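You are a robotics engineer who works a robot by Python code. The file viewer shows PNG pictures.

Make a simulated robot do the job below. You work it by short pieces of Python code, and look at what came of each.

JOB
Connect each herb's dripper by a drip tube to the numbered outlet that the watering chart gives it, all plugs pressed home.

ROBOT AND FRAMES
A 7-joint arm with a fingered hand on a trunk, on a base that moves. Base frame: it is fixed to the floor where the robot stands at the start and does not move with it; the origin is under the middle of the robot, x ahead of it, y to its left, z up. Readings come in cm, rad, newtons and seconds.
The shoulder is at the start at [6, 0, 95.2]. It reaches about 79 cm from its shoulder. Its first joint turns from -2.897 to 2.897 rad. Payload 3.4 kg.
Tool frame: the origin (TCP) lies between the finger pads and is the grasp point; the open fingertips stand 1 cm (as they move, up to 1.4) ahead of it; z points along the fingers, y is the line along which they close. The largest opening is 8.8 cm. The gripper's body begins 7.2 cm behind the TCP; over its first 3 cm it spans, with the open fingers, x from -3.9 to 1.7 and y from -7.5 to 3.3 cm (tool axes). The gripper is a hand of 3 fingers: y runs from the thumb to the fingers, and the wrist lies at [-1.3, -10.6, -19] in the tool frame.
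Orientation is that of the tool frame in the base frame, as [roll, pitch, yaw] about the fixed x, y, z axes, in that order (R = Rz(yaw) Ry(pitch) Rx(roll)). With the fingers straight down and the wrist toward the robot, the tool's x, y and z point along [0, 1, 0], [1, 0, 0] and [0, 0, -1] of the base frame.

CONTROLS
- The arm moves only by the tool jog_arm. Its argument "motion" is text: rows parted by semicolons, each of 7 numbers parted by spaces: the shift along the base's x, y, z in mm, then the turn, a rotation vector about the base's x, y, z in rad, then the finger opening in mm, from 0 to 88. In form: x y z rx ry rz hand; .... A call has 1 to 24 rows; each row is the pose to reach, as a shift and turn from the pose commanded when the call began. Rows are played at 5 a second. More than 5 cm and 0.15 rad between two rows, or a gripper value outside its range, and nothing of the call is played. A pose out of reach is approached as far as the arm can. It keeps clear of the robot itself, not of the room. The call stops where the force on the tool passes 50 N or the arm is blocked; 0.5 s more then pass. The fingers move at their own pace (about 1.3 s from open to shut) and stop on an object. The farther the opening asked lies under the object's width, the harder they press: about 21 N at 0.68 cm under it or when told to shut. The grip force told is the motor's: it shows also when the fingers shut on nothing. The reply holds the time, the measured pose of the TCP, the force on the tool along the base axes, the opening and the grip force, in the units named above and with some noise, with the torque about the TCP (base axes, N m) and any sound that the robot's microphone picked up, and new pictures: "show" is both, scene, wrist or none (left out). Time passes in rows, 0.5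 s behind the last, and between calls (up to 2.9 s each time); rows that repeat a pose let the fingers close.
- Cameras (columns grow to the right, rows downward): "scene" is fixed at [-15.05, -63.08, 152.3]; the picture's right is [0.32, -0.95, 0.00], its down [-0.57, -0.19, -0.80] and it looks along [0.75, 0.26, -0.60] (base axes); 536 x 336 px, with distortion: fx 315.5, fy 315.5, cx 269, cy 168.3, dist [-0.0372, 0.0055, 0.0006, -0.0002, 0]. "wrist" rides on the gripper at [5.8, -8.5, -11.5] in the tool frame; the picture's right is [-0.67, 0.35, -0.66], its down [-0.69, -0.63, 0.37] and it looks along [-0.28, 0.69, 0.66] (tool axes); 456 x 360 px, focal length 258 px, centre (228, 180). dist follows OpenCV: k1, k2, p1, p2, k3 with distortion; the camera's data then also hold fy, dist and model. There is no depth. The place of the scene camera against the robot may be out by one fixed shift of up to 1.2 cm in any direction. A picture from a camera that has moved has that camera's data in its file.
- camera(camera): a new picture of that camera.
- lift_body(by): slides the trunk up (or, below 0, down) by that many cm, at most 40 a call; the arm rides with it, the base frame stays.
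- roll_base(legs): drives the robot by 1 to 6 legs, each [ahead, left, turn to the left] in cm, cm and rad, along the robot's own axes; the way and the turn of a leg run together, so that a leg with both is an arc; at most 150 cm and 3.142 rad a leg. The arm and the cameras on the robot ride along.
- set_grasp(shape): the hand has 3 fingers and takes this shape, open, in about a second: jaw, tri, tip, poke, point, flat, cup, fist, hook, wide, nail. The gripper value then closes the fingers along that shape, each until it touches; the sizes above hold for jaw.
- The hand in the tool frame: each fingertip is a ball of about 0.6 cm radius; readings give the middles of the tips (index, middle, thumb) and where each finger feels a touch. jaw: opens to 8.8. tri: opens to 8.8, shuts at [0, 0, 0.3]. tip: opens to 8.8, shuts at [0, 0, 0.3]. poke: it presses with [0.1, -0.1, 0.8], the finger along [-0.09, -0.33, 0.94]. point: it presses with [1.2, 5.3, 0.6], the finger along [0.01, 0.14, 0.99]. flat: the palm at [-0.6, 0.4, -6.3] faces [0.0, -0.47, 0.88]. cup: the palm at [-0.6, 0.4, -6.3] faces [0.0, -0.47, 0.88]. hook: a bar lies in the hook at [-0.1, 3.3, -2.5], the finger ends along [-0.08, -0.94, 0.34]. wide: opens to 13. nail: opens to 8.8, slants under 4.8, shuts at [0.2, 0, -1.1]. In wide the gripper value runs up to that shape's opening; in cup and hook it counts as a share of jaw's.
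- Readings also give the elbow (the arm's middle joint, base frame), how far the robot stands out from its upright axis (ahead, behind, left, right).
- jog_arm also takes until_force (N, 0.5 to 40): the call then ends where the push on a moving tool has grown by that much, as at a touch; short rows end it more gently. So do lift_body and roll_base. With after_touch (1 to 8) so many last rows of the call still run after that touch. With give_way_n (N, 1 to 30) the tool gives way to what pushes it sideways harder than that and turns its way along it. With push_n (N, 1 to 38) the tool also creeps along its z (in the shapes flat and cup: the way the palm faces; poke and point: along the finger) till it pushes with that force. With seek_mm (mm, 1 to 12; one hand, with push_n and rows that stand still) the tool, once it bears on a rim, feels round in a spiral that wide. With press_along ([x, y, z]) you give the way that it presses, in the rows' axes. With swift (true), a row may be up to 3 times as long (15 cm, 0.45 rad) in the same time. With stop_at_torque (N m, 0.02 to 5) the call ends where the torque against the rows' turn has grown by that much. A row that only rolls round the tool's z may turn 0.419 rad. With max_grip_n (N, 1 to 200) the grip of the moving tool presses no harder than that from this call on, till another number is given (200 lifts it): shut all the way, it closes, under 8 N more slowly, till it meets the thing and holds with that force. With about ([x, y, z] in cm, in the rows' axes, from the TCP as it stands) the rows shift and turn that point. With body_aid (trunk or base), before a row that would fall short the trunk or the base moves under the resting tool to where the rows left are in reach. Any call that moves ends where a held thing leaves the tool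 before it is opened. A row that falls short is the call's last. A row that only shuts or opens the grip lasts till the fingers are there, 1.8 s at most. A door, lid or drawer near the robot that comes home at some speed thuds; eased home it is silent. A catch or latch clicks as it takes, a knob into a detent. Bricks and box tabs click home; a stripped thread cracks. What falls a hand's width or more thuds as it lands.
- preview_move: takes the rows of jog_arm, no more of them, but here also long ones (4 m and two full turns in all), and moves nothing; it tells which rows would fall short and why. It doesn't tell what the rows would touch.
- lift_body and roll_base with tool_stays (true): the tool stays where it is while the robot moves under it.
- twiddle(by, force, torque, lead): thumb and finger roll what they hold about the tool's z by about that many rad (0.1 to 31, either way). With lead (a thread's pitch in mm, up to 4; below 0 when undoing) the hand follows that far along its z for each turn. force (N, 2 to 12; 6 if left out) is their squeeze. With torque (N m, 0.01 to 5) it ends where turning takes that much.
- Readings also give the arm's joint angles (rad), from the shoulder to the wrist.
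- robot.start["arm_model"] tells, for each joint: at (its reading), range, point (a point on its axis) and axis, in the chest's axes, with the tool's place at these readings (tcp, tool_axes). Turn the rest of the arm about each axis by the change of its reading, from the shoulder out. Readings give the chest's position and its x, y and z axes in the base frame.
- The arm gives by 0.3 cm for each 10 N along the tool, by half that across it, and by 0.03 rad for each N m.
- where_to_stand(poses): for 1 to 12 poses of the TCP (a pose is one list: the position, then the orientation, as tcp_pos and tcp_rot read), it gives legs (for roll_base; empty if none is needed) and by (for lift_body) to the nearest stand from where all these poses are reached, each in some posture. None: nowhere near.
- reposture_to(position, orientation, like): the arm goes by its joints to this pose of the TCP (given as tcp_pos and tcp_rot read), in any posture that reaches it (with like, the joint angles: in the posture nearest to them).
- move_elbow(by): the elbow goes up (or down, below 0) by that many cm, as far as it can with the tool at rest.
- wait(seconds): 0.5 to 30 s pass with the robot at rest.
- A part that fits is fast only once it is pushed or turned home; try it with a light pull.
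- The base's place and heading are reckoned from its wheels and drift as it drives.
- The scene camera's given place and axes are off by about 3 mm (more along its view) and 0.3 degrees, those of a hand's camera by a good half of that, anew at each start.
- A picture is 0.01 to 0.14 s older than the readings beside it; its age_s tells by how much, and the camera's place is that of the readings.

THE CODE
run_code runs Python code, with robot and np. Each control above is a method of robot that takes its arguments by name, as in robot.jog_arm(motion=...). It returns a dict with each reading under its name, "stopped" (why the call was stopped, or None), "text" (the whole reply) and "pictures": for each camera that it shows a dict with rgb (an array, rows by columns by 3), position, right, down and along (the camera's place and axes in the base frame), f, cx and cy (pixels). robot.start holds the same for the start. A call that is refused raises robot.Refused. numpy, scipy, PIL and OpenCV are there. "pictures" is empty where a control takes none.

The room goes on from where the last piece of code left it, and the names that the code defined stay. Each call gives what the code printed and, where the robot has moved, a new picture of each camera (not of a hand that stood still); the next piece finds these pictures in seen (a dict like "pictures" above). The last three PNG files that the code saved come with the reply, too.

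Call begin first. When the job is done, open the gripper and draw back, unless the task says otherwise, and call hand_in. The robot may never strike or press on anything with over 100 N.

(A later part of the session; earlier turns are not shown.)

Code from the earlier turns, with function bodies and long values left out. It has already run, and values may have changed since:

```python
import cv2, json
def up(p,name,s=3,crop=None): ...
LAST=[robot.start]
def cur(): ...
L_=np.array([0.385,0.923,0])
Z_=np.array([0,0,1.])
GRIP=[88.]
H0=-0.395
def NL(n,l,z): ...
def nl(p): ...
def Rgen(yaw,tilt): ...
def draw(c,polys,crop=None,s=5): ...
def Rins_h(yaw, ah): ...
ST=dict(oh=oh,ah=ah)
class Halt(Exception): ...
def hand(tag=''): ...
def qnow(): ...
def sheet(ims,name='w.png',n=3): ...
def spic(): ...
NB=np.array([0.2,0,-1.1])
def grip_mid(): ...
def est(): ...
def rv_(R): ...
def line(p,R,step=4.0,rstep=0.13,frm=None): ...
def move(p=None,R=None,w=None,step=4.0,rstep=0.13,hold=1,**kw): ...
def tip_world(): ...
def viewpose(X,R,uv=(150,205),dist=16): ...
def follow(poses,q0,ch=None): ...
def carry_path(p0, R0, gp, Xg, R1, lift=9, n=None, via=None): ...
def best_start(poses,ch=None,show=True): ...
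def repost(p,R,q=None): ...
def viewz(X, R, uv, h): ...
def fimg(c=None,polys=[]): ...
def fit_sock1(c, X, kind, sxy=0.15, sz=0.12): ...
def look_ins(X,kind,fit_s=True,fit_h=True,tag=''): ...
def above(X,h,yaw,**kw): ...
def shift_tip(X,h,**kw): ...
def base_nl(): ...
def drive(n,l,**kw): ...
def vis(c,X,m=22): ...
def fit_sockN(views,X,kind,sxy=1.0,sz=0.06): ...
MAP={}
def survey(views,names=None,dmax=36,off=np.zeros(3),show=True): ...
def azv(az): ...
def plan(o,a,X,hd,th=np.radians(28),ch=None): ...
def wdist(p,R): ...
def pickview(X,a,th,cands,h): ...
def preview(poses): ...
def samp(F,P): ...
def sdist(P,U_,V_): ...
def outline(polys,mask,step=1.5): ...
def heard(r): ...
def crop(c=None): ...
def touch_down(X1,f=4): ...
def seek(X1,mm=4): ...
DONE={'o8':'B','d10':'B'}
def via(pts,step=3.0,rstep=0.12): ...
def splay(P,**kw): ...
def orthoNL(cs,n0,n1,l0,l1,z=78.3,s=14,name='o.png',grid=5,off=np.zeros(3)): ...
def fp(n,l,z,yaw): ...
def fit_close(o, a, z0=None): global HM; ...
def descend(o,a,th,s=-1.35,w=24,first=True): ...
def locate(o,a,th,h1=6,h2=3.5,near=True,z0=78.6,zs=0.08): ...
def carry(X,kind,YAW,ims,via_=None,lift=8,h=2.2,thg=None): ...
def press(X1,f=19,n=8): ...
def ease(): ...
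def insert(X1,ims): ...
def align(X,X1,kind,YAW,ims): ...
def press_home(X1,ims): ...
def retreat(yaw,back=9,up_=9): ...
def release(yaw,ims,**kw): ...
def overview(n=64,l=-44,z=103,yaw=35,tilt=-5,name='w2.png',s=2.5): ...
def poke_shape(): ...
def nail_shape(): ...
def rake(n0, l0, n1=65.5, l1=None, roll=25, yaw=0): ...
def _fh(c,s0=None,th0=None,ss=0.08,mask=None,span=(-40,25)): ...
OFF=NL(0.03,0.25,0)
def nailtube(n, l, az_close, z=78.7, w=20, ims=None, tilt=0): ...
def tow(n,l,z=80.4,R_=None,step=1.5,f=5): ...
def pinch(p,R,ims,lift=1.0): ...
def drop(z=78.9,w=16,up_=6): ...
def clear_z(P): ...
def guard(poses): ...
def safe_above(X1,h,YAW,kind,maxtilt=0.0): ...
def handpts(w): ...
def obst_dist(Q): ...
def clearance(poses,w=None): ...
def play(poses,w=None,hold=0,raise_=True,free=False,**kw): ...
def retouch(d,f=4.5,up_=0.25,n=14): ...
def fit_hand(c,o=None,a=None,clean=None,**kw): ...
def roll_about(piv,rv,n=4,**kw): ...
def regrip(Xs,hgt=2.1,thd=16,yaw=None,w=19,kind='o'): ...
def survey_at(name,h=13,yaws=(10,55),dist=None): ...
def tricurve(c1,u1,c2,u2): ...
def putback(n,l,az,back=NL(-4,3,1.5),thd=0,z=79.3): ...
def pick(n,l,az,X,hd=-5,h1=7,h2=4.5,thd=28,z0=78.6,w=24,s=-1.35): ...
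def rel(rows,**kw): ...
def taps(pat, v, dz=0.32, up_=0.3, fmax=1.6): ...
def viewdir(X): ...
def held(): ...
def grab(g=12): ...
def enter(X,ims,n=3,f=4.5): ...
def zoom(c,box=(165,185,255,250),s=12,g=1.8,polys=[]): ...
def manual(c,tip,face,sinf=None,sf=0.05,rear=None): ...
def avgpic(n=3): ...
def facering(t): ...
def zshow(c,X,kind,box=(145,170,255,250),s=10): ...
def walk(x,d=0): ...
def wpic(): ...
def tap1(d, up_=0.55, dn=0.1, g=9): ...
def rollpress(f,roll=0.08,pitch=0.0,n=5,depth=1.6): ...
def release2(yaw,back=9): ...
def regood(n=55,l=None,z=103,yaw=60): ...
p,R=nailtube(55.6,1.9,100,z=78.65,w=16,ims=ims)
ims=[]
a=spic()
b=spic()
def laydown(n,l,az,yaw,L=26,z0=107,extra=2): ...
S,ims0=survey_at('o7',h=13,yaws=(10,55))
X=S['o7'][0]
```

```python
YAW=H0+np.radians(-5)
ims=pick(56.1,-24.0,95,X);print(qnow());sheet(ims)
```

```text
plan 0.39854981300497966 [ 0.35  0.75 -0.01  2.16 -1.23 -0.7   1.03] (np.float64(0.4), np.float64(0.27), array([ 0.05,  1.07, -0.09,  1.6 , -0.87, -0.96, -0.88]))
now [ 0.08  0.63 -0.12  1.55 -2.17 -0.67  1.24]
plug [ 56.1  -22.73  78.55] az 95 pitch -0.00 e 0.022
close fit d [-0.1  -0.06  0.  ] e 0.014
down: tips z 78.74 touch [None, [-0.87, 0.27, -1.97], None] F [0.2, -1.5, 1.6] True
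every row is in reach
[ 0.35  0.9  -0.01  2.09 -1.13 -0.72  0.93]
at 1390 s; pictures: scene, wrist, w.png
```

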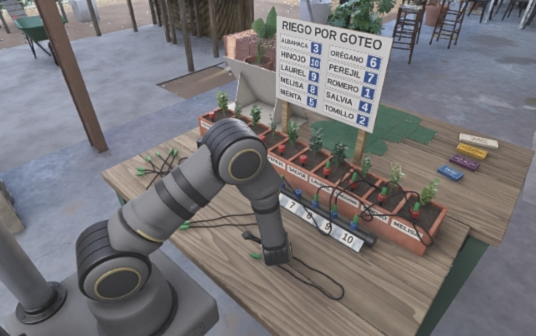

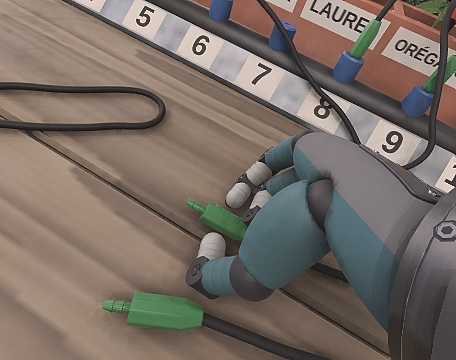

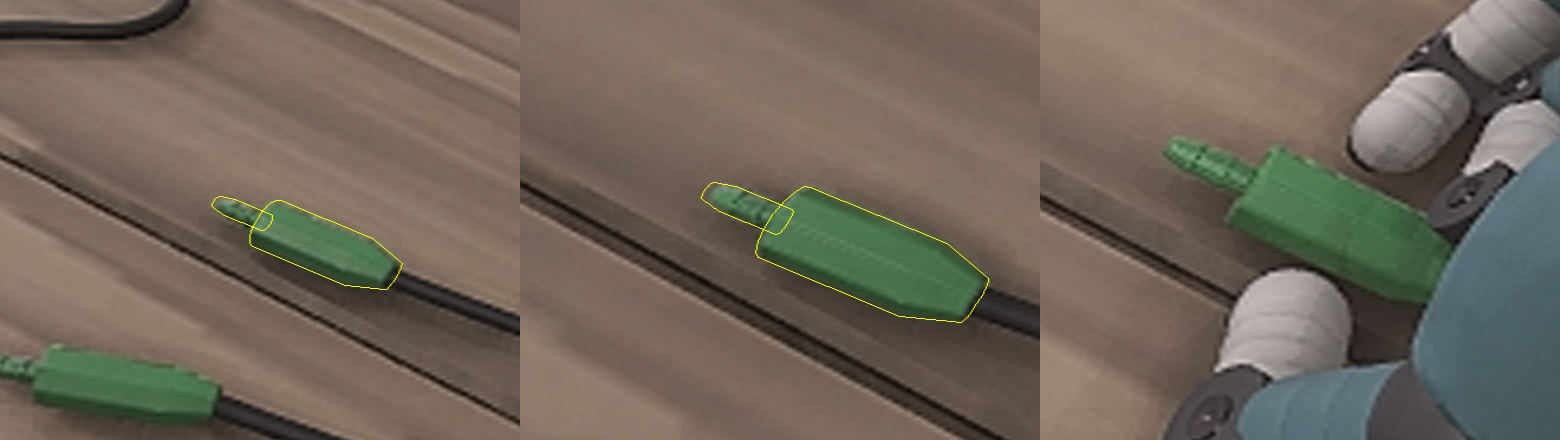

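```python
def approach(X,kind,YAW,ims,lift=8,via_=None,off=NL(0,0,2.2),h=0.5):
    ah=ST['ah'];R1=Rins_h(YAW,ah);gp=ST['oh']+1.2*ah
    P=carry_path(*est(),gp,X+off,R1,lift=lift,via=via_);splay(P,hold=1)
    X1,im=look_ins(X,kind);ims.append(im)
    if ST['es']>0.1 or np.linalg.norm(X1-X)>0.5: X1=X
    if ST['e']>0.6 or not held(): raise Halt('poor fit')
    Xm=(X+X1)/2;safe_above(Xm,h,YAW,kind);rel([0*Z_]*2)
    X2,im=look_ins(Xm,kind);ims.append(im);hand()
    if ST['es']>0.1 or np.linalg.norm(X2-X)>0.5: X2=Xm
    v=viewdir(X);return X2+v*((Xm-X2)@v)*0.5
a=ST['oa'][1]*[1,1,0];rel([0.15*Z_,0.15*Z_-0.25*a,-0.25*a]);ims=[]
try:
    ims.append(grab());X2=approach(X,'o',YAW,ims)
finally: sheet(ims);sheet([zshow(ST['c'],X2,'o')],'z.png')
```

```text
shut w 0.78 g 5.0 [[0.17, 0.41, -0.95], None, [0.26, -0.79, -1.23]]
lift th 29.9 ay 0.02 e 0.121 off 0.07 s -1.43 w 0.59 g 11.9 tip px [179.64 202.48]
 t1399 th 15.4 ay -0.03 e 0.474 s -1.40| dsock [-0.03  0.14  0.07] 0.12 | tip-sock [-0.55 -0.27  2.14] tilt [-0.25 -0.03] w 0.59 g 11.9
 t1403 th 16.8 ay -0.04 e 0.424 s -1.40| dsock [-0.03  0.05 -0.05] 0.24 | tip-sock [-0.05 -0.14  0.59] tilt [ 0.02 -0.01] w 0.59 g 11.9
 z 87.29 w 0.59 g 11.9 tips [[0.33, 0.73, -0.96], [-0.78, -0.22, -4.95], [0.21, -1.27, -1.21]] touch [[0.35, 0.33, -1.01], None, [0.25, -0.82, -1.19]] mF [-0.03, -0.09, -0.33]
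at 1403 s; pictures: scene, wrist, w.png, z.png
```

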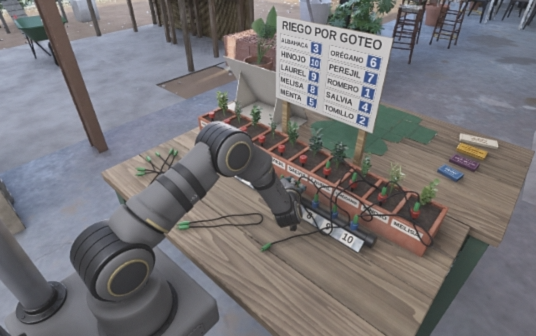

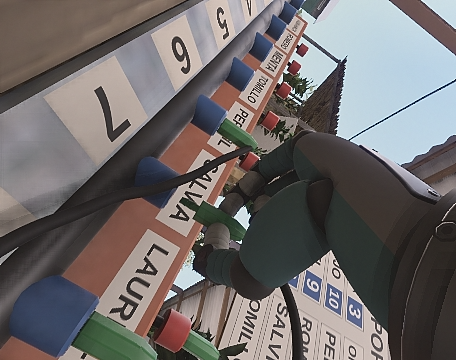

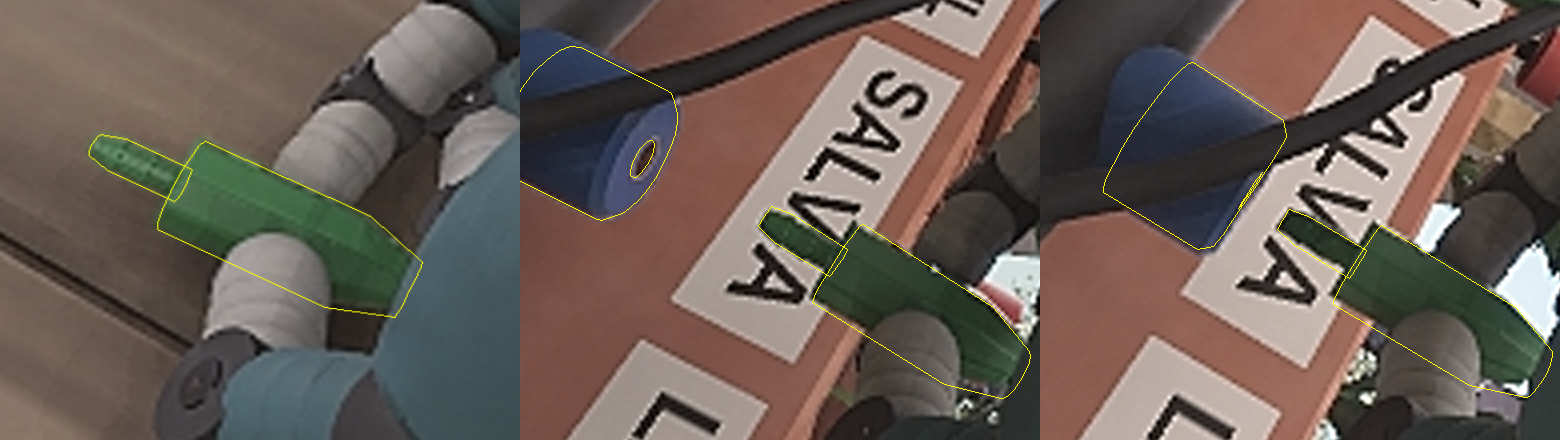

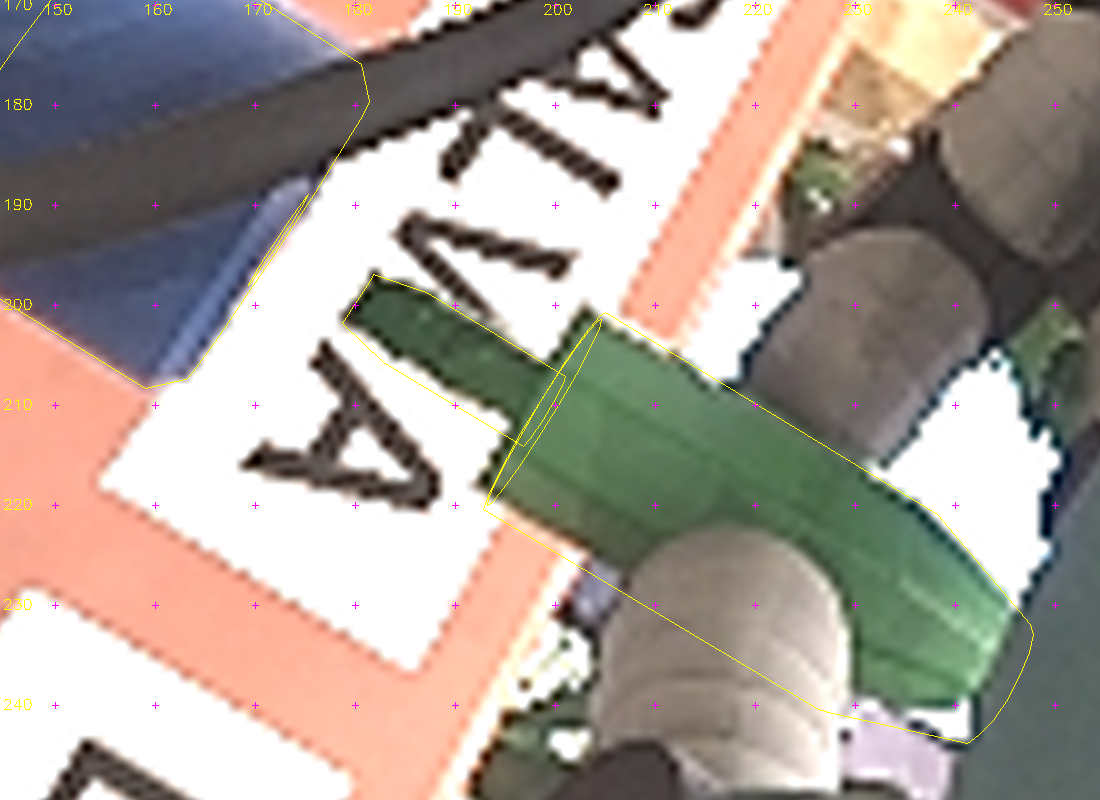

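```python
v=viewdir(X);u=np.cross(Z_,v);ims=[]
dep=enter(X2-0.12*v,ims,f=4.5);hand();c=avgpic(1);sheet([zshow(c,X2,'o')])
```

```text
touch: depth -0.04 F [-0.5, 0.0, 0.8] g 12.0 stopped in row 9: the force on the tool changed by []
enter: depth -0.14 F(h,y,z) -0.1 -0.1 2.7 w 0.6 thumb x 0.21 []
 z 86.82 w 0.6 g 11.7 tips [[0.33, 0.73, -0.96], [-0.78, -0.22, -4.95], [0.21, -1.27, -1.21]] touch [[0.32, 0.32, -0.98], None, [0.27, -0.78, -1.12]] mF [-0.15, -0.09, 2.68]
at 1409 s; pictures: scene, wrist, w.png
```

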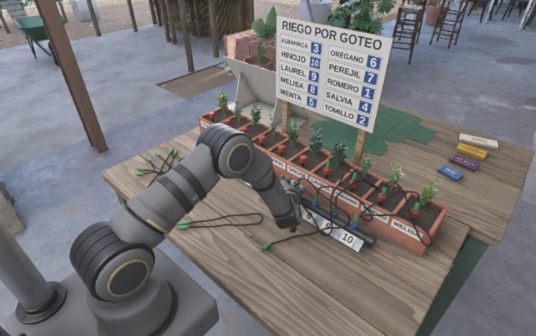

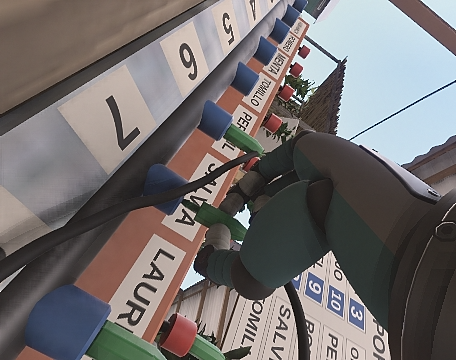

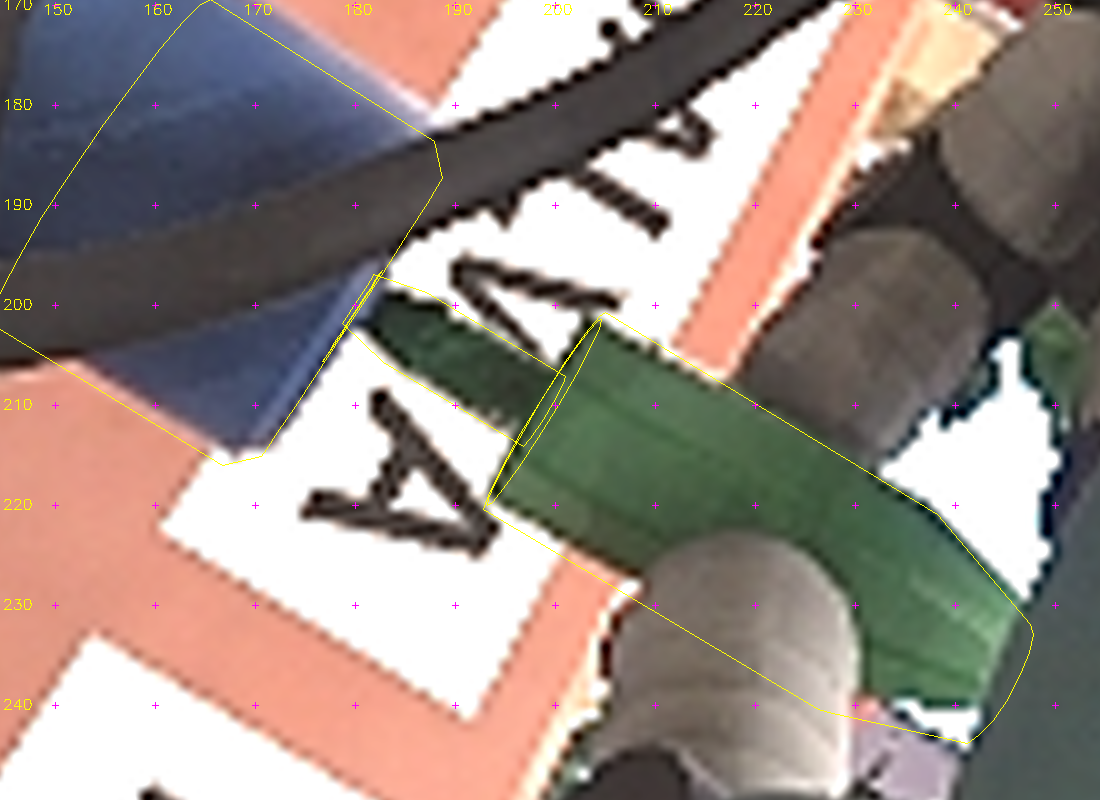

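```python
def zs(kind,Xs): return zshow(avgpic(1),Xs,kind,box=(160,178,235,240),s=7)
def tapseq(ds,kind,Xs,F0,up_=0.55):
    ims=[];at=np.zeros(3)
    for a,b in ds:
        t=a*v+b*u;U=up_*Z_;d=t-at;at=t;rel([U*0.5,U,U+d,U+d],max_grip_n=10)
        r=rel([-U*0.4,-U*0.7,-U,-U,-U,-U,-U]);F=np.array(r['mean force']);ims.append(zs(kind,Xs))
        print((a,b),'F(v,u,z) %.1f %.1f %.1f'%(F@v,F@u,F[2]),'w',r['width'],'x',r['fingertips'][0][0],r['fingertips'][2][0])
        if not held(): break
        if F[2]<F0-1.1: break
    sheet(ims)
tapseq([(-0.25,0.07),(0.25,0.07)],'o',X2,2.7)
```

```text
(-0.25, 0.07) F(v,u,z) -0.7 -0.1 2.6 w 0.53 x 0.56 0.23
(0.25, 0.07) F(v,u,z) 0.1 0.7 6.2 w 0.59 x 0.56 0.4
at 1414 s; pictures: scene, wrist, w.png
```

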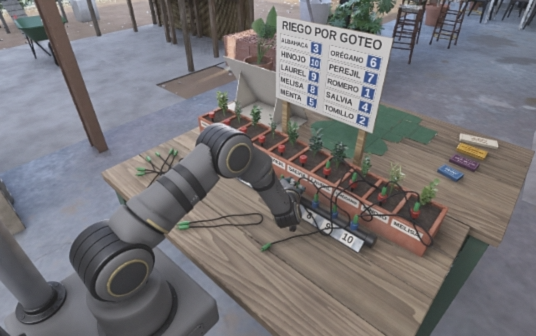

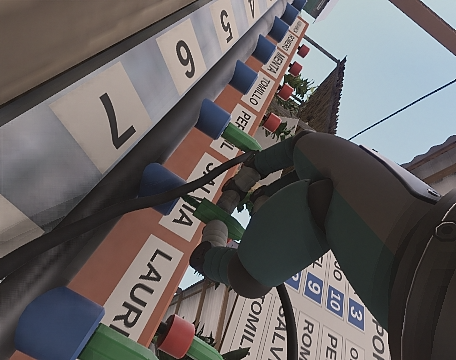

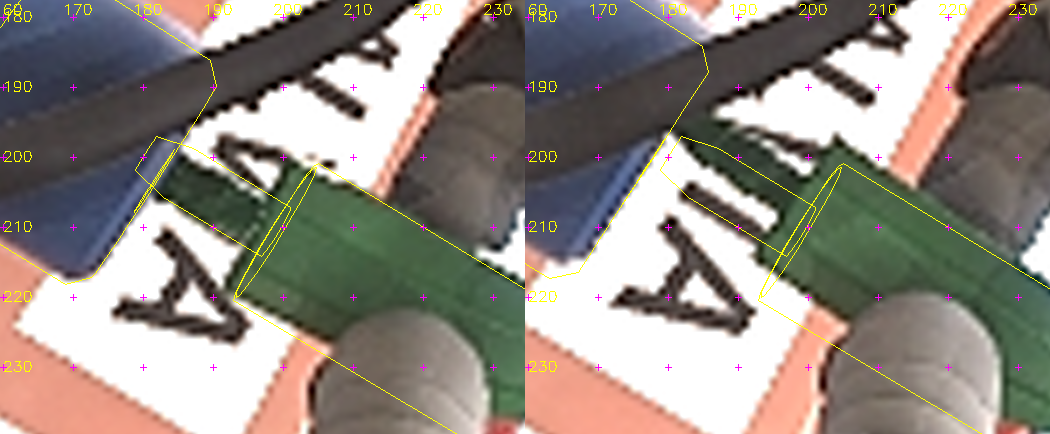

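```python
rel([0.3*Z_,0.7*Z_,0.7*Z_,0.7*Z_],max_grip_n=6);rel([0*Z_]*2,max_grip_n=11);ims=[]
X3,im=look_ins(X2,'o',fit_s=False);hand();z0=zs('o',X2)
dep=enter(X2-0.35*v+0.05*u,ims,f=5);hand();sheet([z0,zs('o',X2)])
```

```text
t1416 th 10.6 ay 0.01 e 0.510 s -1.39| dsock [0. 0. 0.] 0.00 | tip-sock [-0.32  0.28  0.61] tilt [-0.08  0.05] w 0.64 g 10.6
 z 87.39 w 0.64 g 10.6 tips [[0.41, 0.76, -1.04], [-0.72, -0.23, -5.03], [0.37, -1.16, -1.17]] touch [[0.39, 0.39, -0.98], None, [0.44, -0.8, -1.24]] mF [0.08, 0.09, -0.16]
touch: depth -0.05 F [-0.5, -0.5, 1.2] g 11.2 stopped in row 9: the force on the tool changed by []
enter: depth -0.06 F(h,y,z) -0.2 -0.0 3.5 w 0.58 thumb x 0.28 []
 z 86.83 w 0.58 g 11.1 tips [[0.44, 0.7, -1.02], [-0.72, -0.23, -5.03], [0.28, -1.23, -1.14]] touch [[0.39, 0.39, -0.91], None, [0.36, -0.82, -1.08]] mF [-0.18, 0.08, 3.45]
at 1421 s; pictures: scene, wrist, w.png
```

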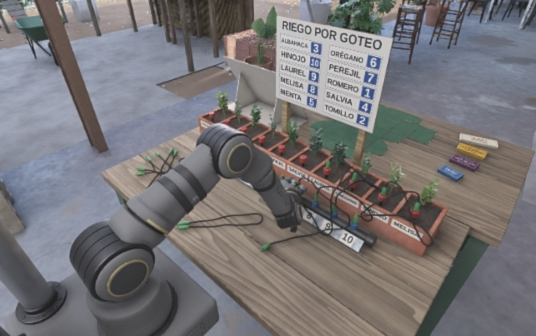

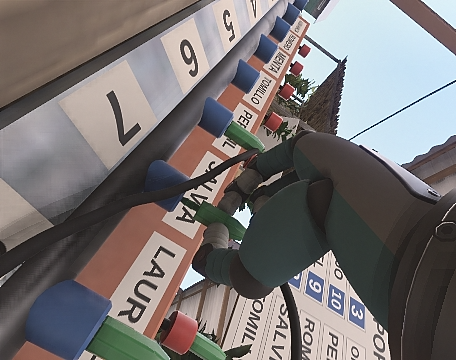

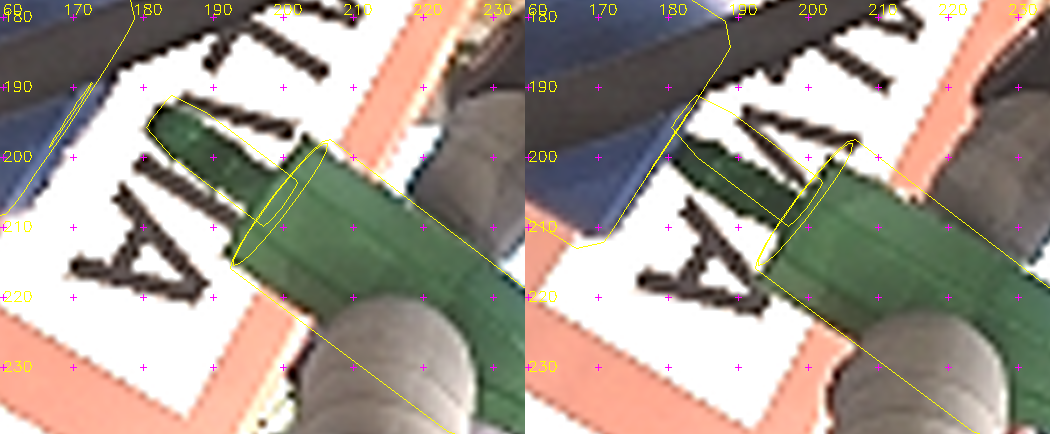

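```python
ST['ah']=np.array([np.cos(0.29),-0.04,np.sin(0.29)]);X3,im=look_ins(X2,'o',fit_s=False)
t,aw=tip_world();d=t-X2;print('v,u',d@v,d@u)
a=np.clip(-0.37-d@v,-0.3,0.3)
tapseq([(a,0.19)],'o',X2,3.5,up_=0.4)
```

```text
t1420 th 20.0 ay -0.01 e 0.437 s -1.41| dsock [0. 0. 0.] 0.00 | tip-sock [0.11 0.04 0.07] tilt [0.08 0.02] w 0.58 g 11.1
v,u 0.11532309099482285 -0.026625519243340508
(np.float64(-0.3), 0.19) F(v,u,z) -1.3 -0.7 2.5 w 0.53 x 0.44 0.43
at 1423 s; pictures: scene, wrist, w.png
```

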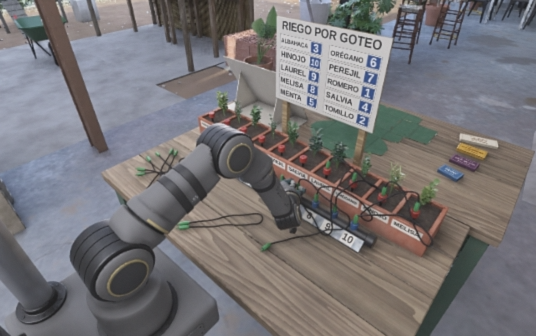

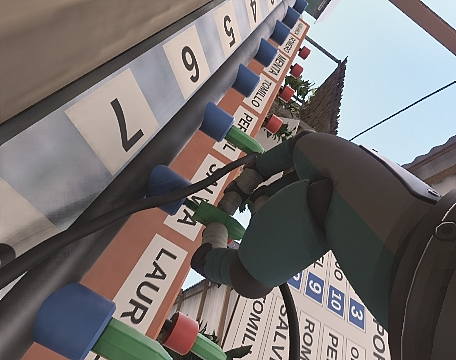

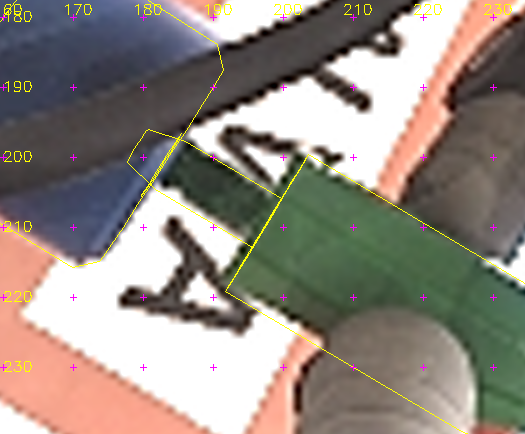

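```python
def pushin(f=6.5,n=6):
    F=np.array(LAST[0]['mean force'])*[1,1,0];d=0.07*F;d*=min(1,0.15/np.linalg.norm(d));rel([d]*2,max_grip_n=13)
    z0=cur()[0][2];r=move(hold=n,push_n=f,press_along=[0,0,-1],raise_=False);F=np.array(r['mean force']);print('dz %.2f'%(cur()[0][2]-z0),'F(v,u,z) %.1f %.1f %.1f'%(F@v,F@u,F[2]),heard(r));hand();return bool(heard(r))
ok=pushin();ims=[zs('o',X2)];sheet(ims)
```

```text
dz -0.28 F(v,u,z) -0.8 -0.0 3.6 []
 z 86.24 w 0.52 g 12.8 tips [[0.22, 0.65, -0.99], [-0.72, -0.23, -5.03], [0.14, -1.23, -1.18]] touch [[0.34, 0.37, -0.97], None, [0.22, -0.75, -1.08]] mF [-0.79, -0.11, 3.6]
at 1426 s; pictures: scene, wrist, w.png
```

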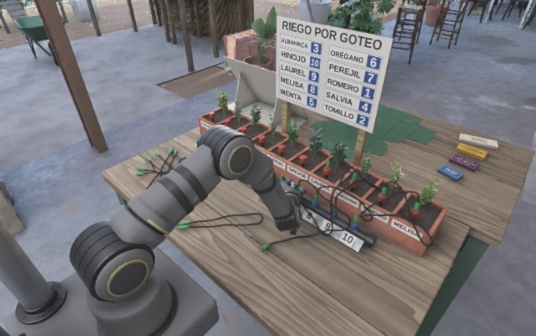

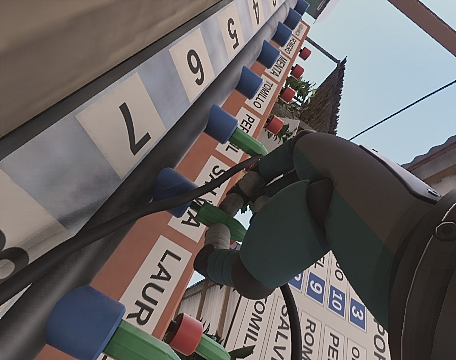

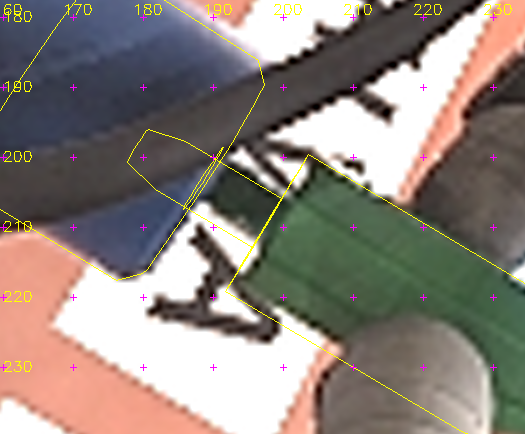

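```python
def finish(kind,Xs,steps=((13,0.05),(19,0.05),(21,0.03))):
    ok=False;ims=[]
    for f,ro in steps:
        ok=rollpress(f,ro)
        if ok or not held(): break
        ease()
    if ok: ease();press(Xs,17,3)
    sheet([zs(kind,Xs)]);return ok
ok=finish('o',X2)
```

```text
rollpress dz -0.30 F(h,y,z) -0.2 0.3 11.1 [] None
 z 85.94 w 0.45 g 20.9 tips [[0.22, 0.65, -0.99], [-0.72, -0.23, -5.03], [0.09, -1.09, -1.17]] touch [[0.32, 0.35, -0.98], None, [0.24, -0.78, -1.02]] mF [-0.05, 0.36, 11.06]
rollpress dz -0.49 F(h,y,z) 0.7 2.0 13.2 ['heard: snap'] None
 z 85.45 w 0.41 g 21.1 tips [[0.22, 0.65, -0.99], [-0.72, -0.23, -5.03], [-0.04, -1.06, -1.23]] touch [[0.34, 0.51, -1.01], None, [0.14, -0.66, -0.98]] mF [1.51, 1.42, 13.18]
press: depth 1.45 [ 0.01  0.02 -0.04] F [0.26, 0.73, 14.75] g 21.1  []
at 1431 s; pictures: scene, wrist, w.png
```

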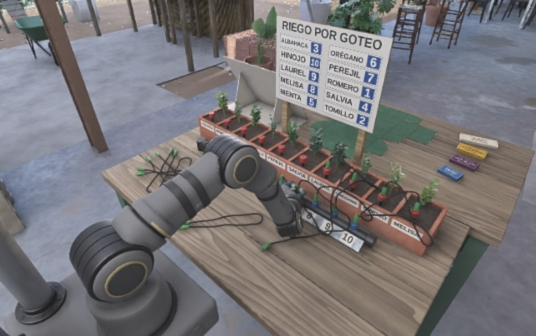

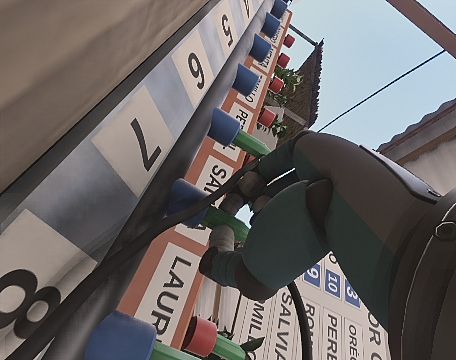

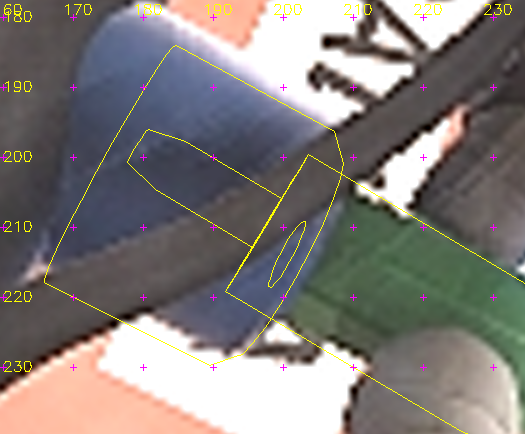

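```python
print(nl(cur()[0]+cur()[1]@grip_mid()[0]-X))
im=release2(YAW,back=6);DONE['o7']='M3';c=overview(54,-24,102);print(qnow())
up(spic(),'s.png',4,(160,130,450,300))
```

```text
[-0.27 -0.03  1.38]
open 2.11 None [0.13, -0.4, 2.04] []
retreat F [0.06, -0.16, 0.14] []
[ 54.63 -23.65  78.65] az 176 339 len 4.2
[ 0.19 -0.09 -0.04  2.3  -2.32 -0.57  1.66]
at 1442 s; pictures: scene, wrist, w2.png, s.png
```

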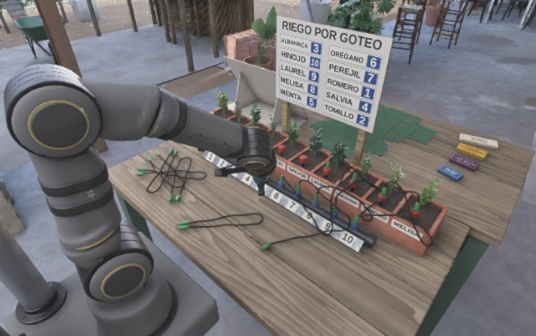

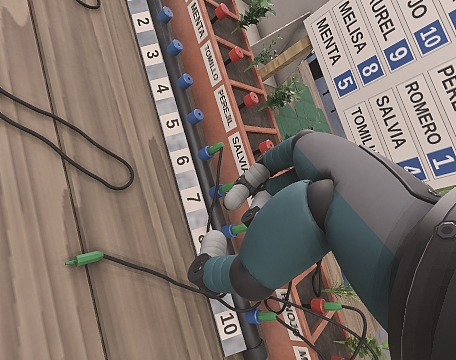

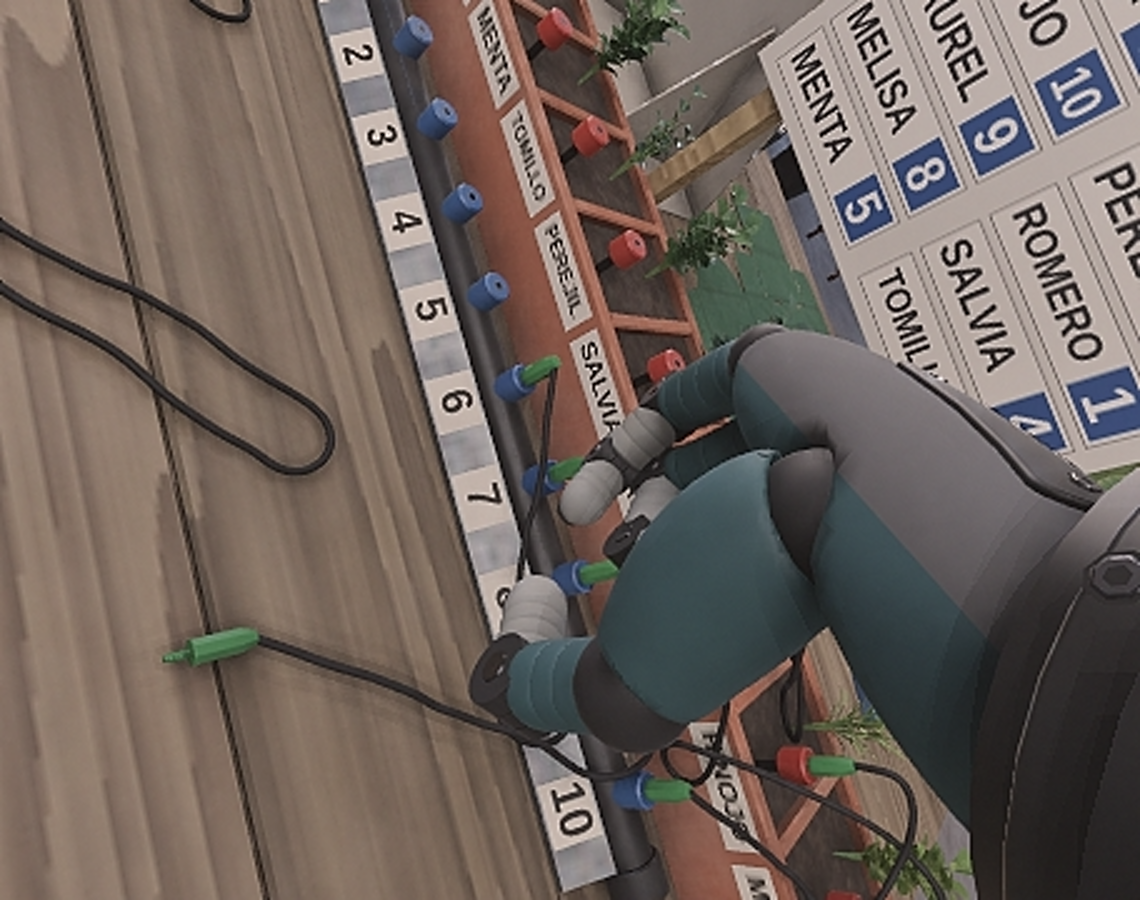

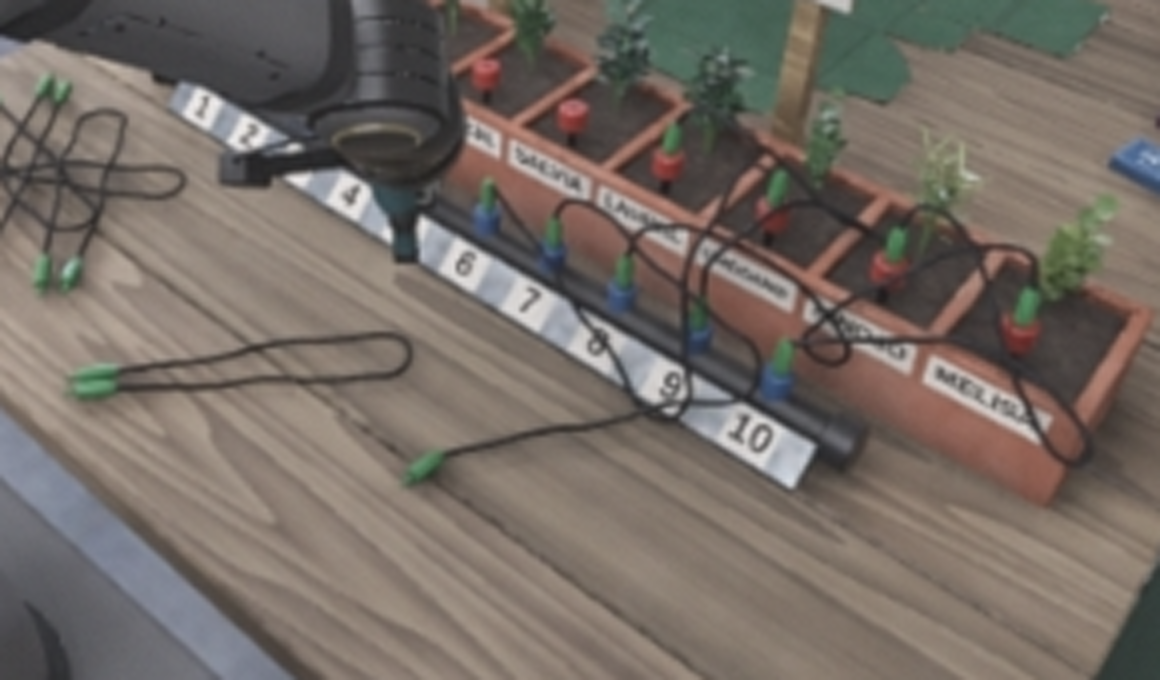

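```python
drive(11.6,-9)
def resurvey(name,**kw):
    global OFF
    S,ims0=survey_at(name,**kw);d=[S[k][0]-MAP[k] for k in S if S[k][2]>1 and S[k][1]<0.12]
    OFF=np.mean(d,0)*[1,1,0];print('OFF',nl(OFF));return S,ims0
S,ims0=resurvey('o4');X=S['o4'][0]
c=overview(50,-6,97);o=orthoNL([c],40,72,-22,16,z=78.4,s=22,name='o.png')
```

```text
base (array([11.58, -9.15]), -0.389) None
o2 2 [76.3  15.41 84.1 ] d [-0.05  0.01  0.  ] e 0.079 r 1.07
o3 2 [76.13  8.41 84.1 ] d [-0.1   0.02  0.  ] e 0.076 r 1.07
o4 2 [75.97  1.37 84.1 ] d [-0.14 -0.01  0.  ] e 0.067 r 1.07
d4 1 [85.74  5.35 90.35] d [-0.08 -0.3   0.  ] e 0.022 r 1.20
o5 1 [75.84 -5.66 84.1 ] d [-0.16 -0.03 -0.  ] e 0.052 r 1.06
OFF [-0.1  0.   0. ]
[48.75 14.78 78.65] az 49 429 len 5.0
[50.36 12.98 78.65] az 39 358 len 4.4
[44.73  1.83 78.65] az -35 547 len 3.3
[43.98  0.32 78.65] az 128 440 len 2.7
at 1450 s; pictures: scene, wrist, w2.png, o.png
```

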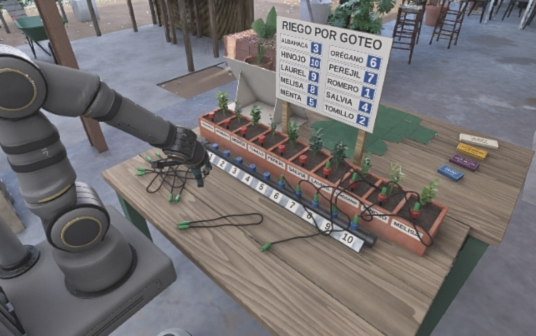

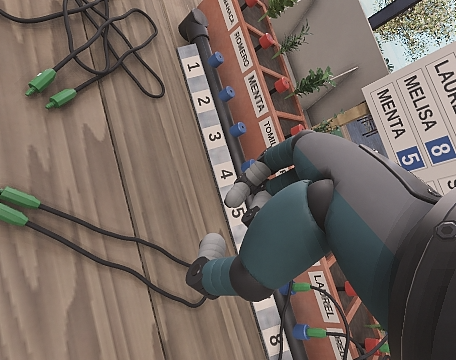

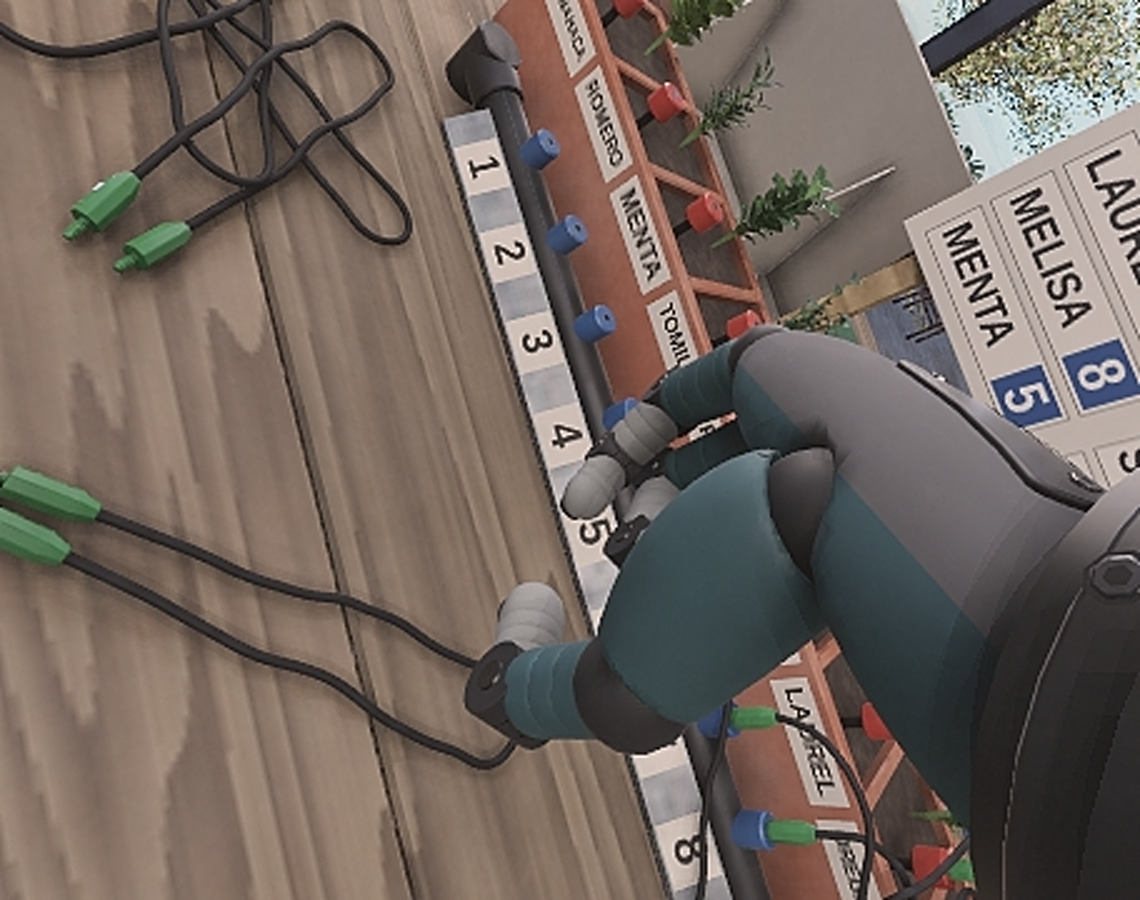

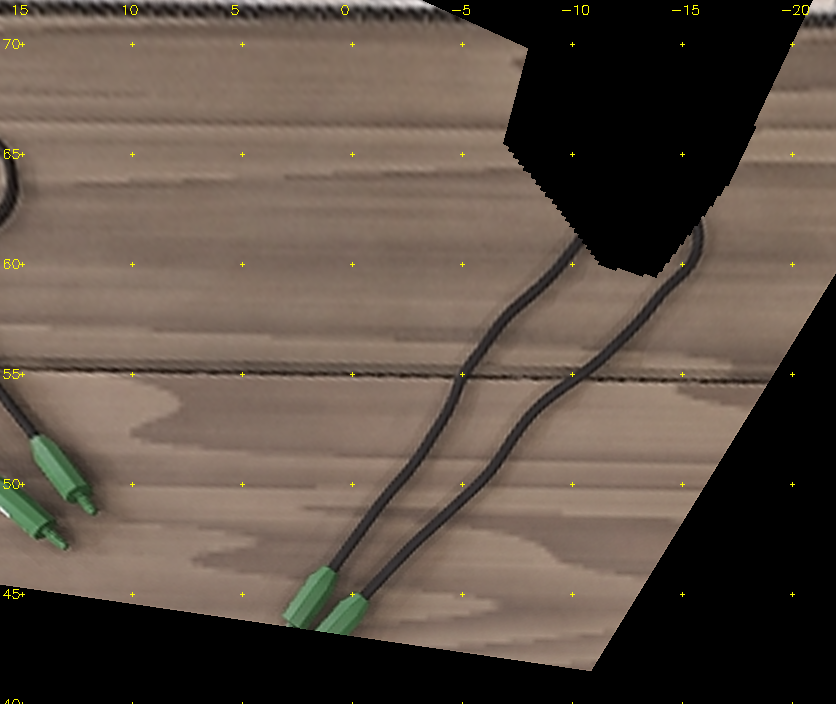

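```python
ims=[]
p,R=nailtube(51,-2.8,53,z=78.65,w=14,ims=ims);print(qnow())
move(p+[0,0,1.0],R,step=1.5);ims.append(cv2.resize(fimg(),(520,440)));sheet(ims)
```

```text
[ 0.22  0.65  0.1   2.19 -1.48 -0.49  0.49]
at 1454 s; pictures: scene, wrist, w.png
```

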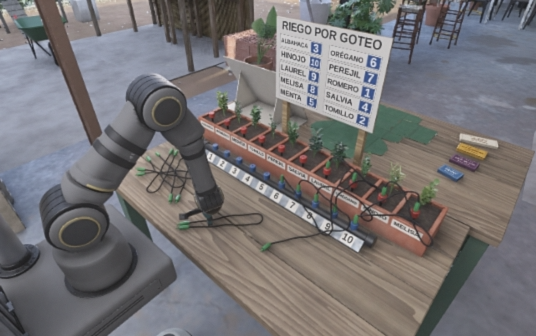

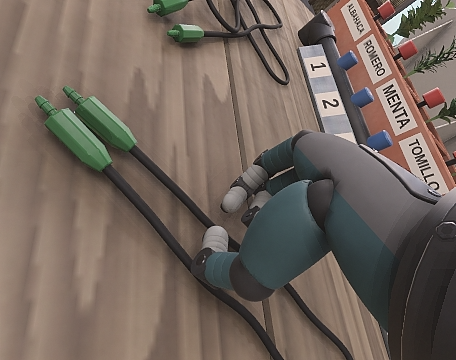

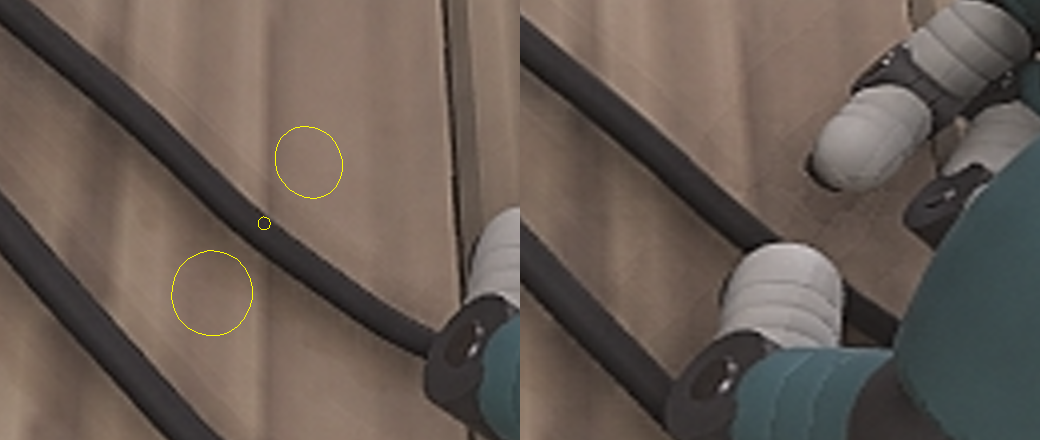

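```python
ims=[];pinch(p+0.15*R[:,1],R,ims)
tow(58,-2,79.6,R_=Rgen(25,0));drop();c=overview(50,-4,97,yaw=45);print(qnow())
```

```text
shut z 77.57 w 0.01 g 5.2 tips [[0.52, 0.39, -0.99], [-0.77, -0.33, -4.65], [0.23, -0.76, -1.1]] touch [[0.65, 0.29, -0.42], None, None] mF [-0.02, -0.79, 2.77]
lift z 78.55 w 0.01 g 4.9 tips [[0.49, 0.34, -0.94], [-0.72, -0.2, -4.79], [0.23, -0.76, -1.1]] touch None mF None
tow F [0.0, -0.5, -0.1] None
[65.96 39.31 78.65] az 41 81 len 4.0
[66.36 36.86 78.65] az 44 88 len 4.0
[48.66 14.92 78.65] az -130 354 len 4.9
[50.27 13.11 78.65] az -142 309 len 4.4
[52.46  4.47 78.65] az 124 673 len 4.4
[ 0.62 -0.08  0.52  2.48 -1.98 -0.51  1.27]
at 1469 s; pictures: scene, wrist, w2.png
```

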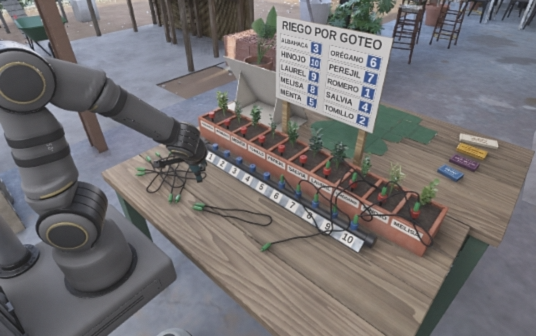

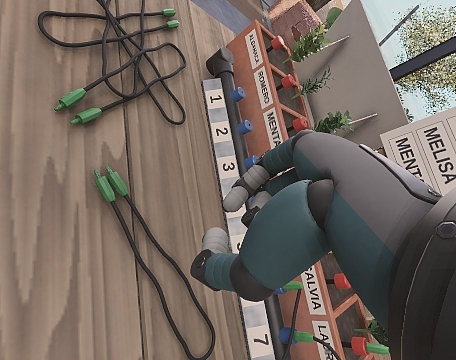

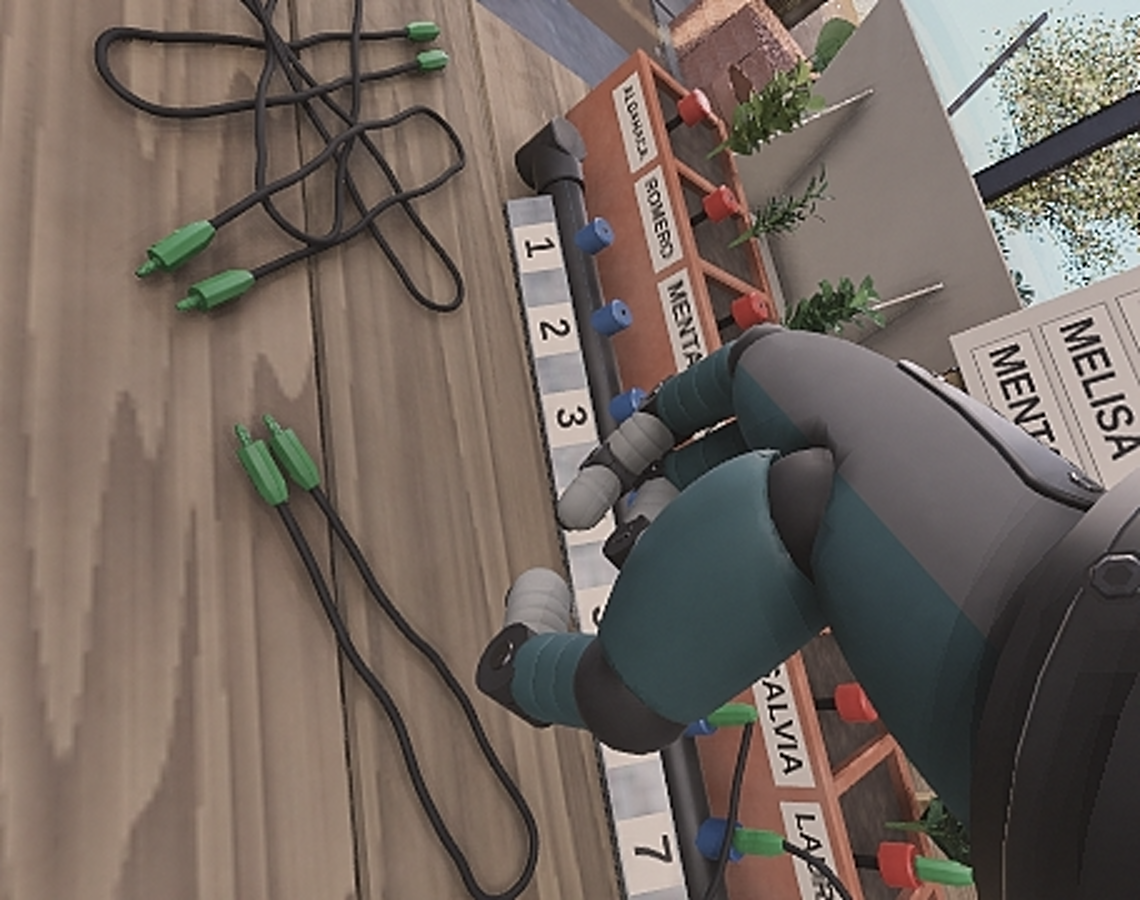

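```python
o=orthoNL([c],46,72,-24,10,z=78.3,s=22,name='o.png')
```

```text
at 1469 s; pictures: o.png
```

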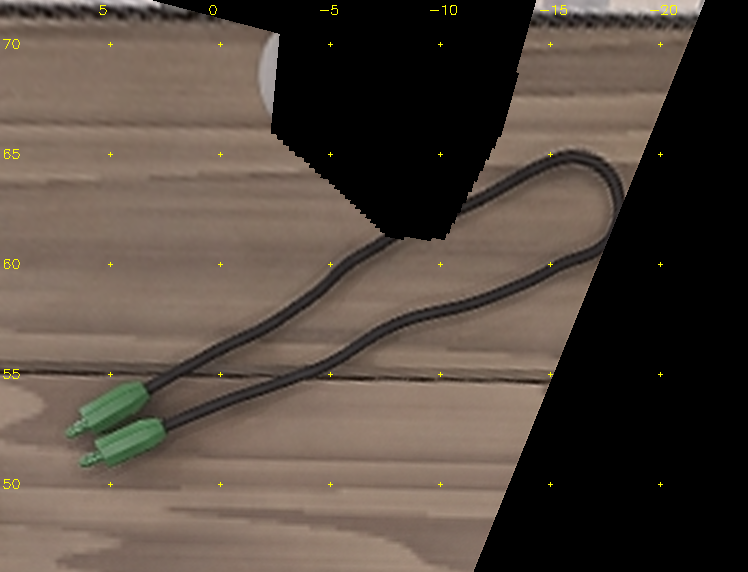

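```python
def spread(n,l,az,wmax=44,ims=None):
    R=Rgen(az,0);p=NL(n,l,78.65)-R@NB
    splay(via([(p+[0,0,9],R)]),w=2);move(p+[0,0,1.2],R,step=1.5);ims.append(cv2.resize(wpic()['rgb'],(456,360)))
    r=play(line(p+[0,0,-0.3],R,0.12),until_force=2,raise_=False);rel([0.15*Z_]*2)
    for w in (16,28,37,wmax):
        GRIP[0]=w;r=rel([0*Z_]*3);print(w,r['fingertips'],r['mean force'])
        if r['mean force'][2]>1.5: rel([0.2*Z_])
    ims.append(wpic()['rgb']);GRIP[0]=10;rel([0*Z_]*3);move(est()[0]+[0,0,6]);ims.append(wpic()['rgb'])
ims=[];spread(60.8,-12,23,ims=ims);sheet(ims);c=overview(52,-4,97,yaw=45,s=1.5)
```

```text
16 [[0.19, 1.43, -1.03], [-0.66, -0.37, -3.98], [0.27, -1.49, -1.05]] [0.16, -0.05, 0.51]
28 [[0.13, 2.05, -1.09], [-0.66, -0.37, -3.98], [0.03, -2.04, -1.12]] [0.11, 0.13, 0.49]
37 [[-0.02, 2.47, -1.09], [-0.66, -0.37, -3.98], [0.11, -2.49, -1.06]] [0.06, -0.06, 0.43]
44 [[0.17, 2.75, -1.14], [-0.66, -0.37, -3.98], [0.0, -2.89, -1.1]] [-0.02, -0.12, -0.03]
Traceback (most recent call last):
  File "code217", line 8, in spread
    ims.append(wpic()['rgb']);GRIP[0]=10;rel([0*Z_]*3);move(est()[0]+[0,0,6]);ims.append(wpic()['rgb'])
                                                       ~~~~^^^^^^^^^^^^^^^^^^
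  File "code57", line 37, in move
    return play(line(p,R,step,rstep),w,hold,**kw)
  File "code134", line 29, in play
    return _play0(poses,w,hold,raise_,**kw)
  File "code57", line 29, in play
    if r['stopped'] and raise_: raise Halt(r['stopped'])
                                ^^^^^^^^^^^^^^^^^^^^^^^^
Halt: stopped in row 1: the held thing left the tool; the commanded pose is now the measured one
at 1484 s; pictures: scene, wrist
```

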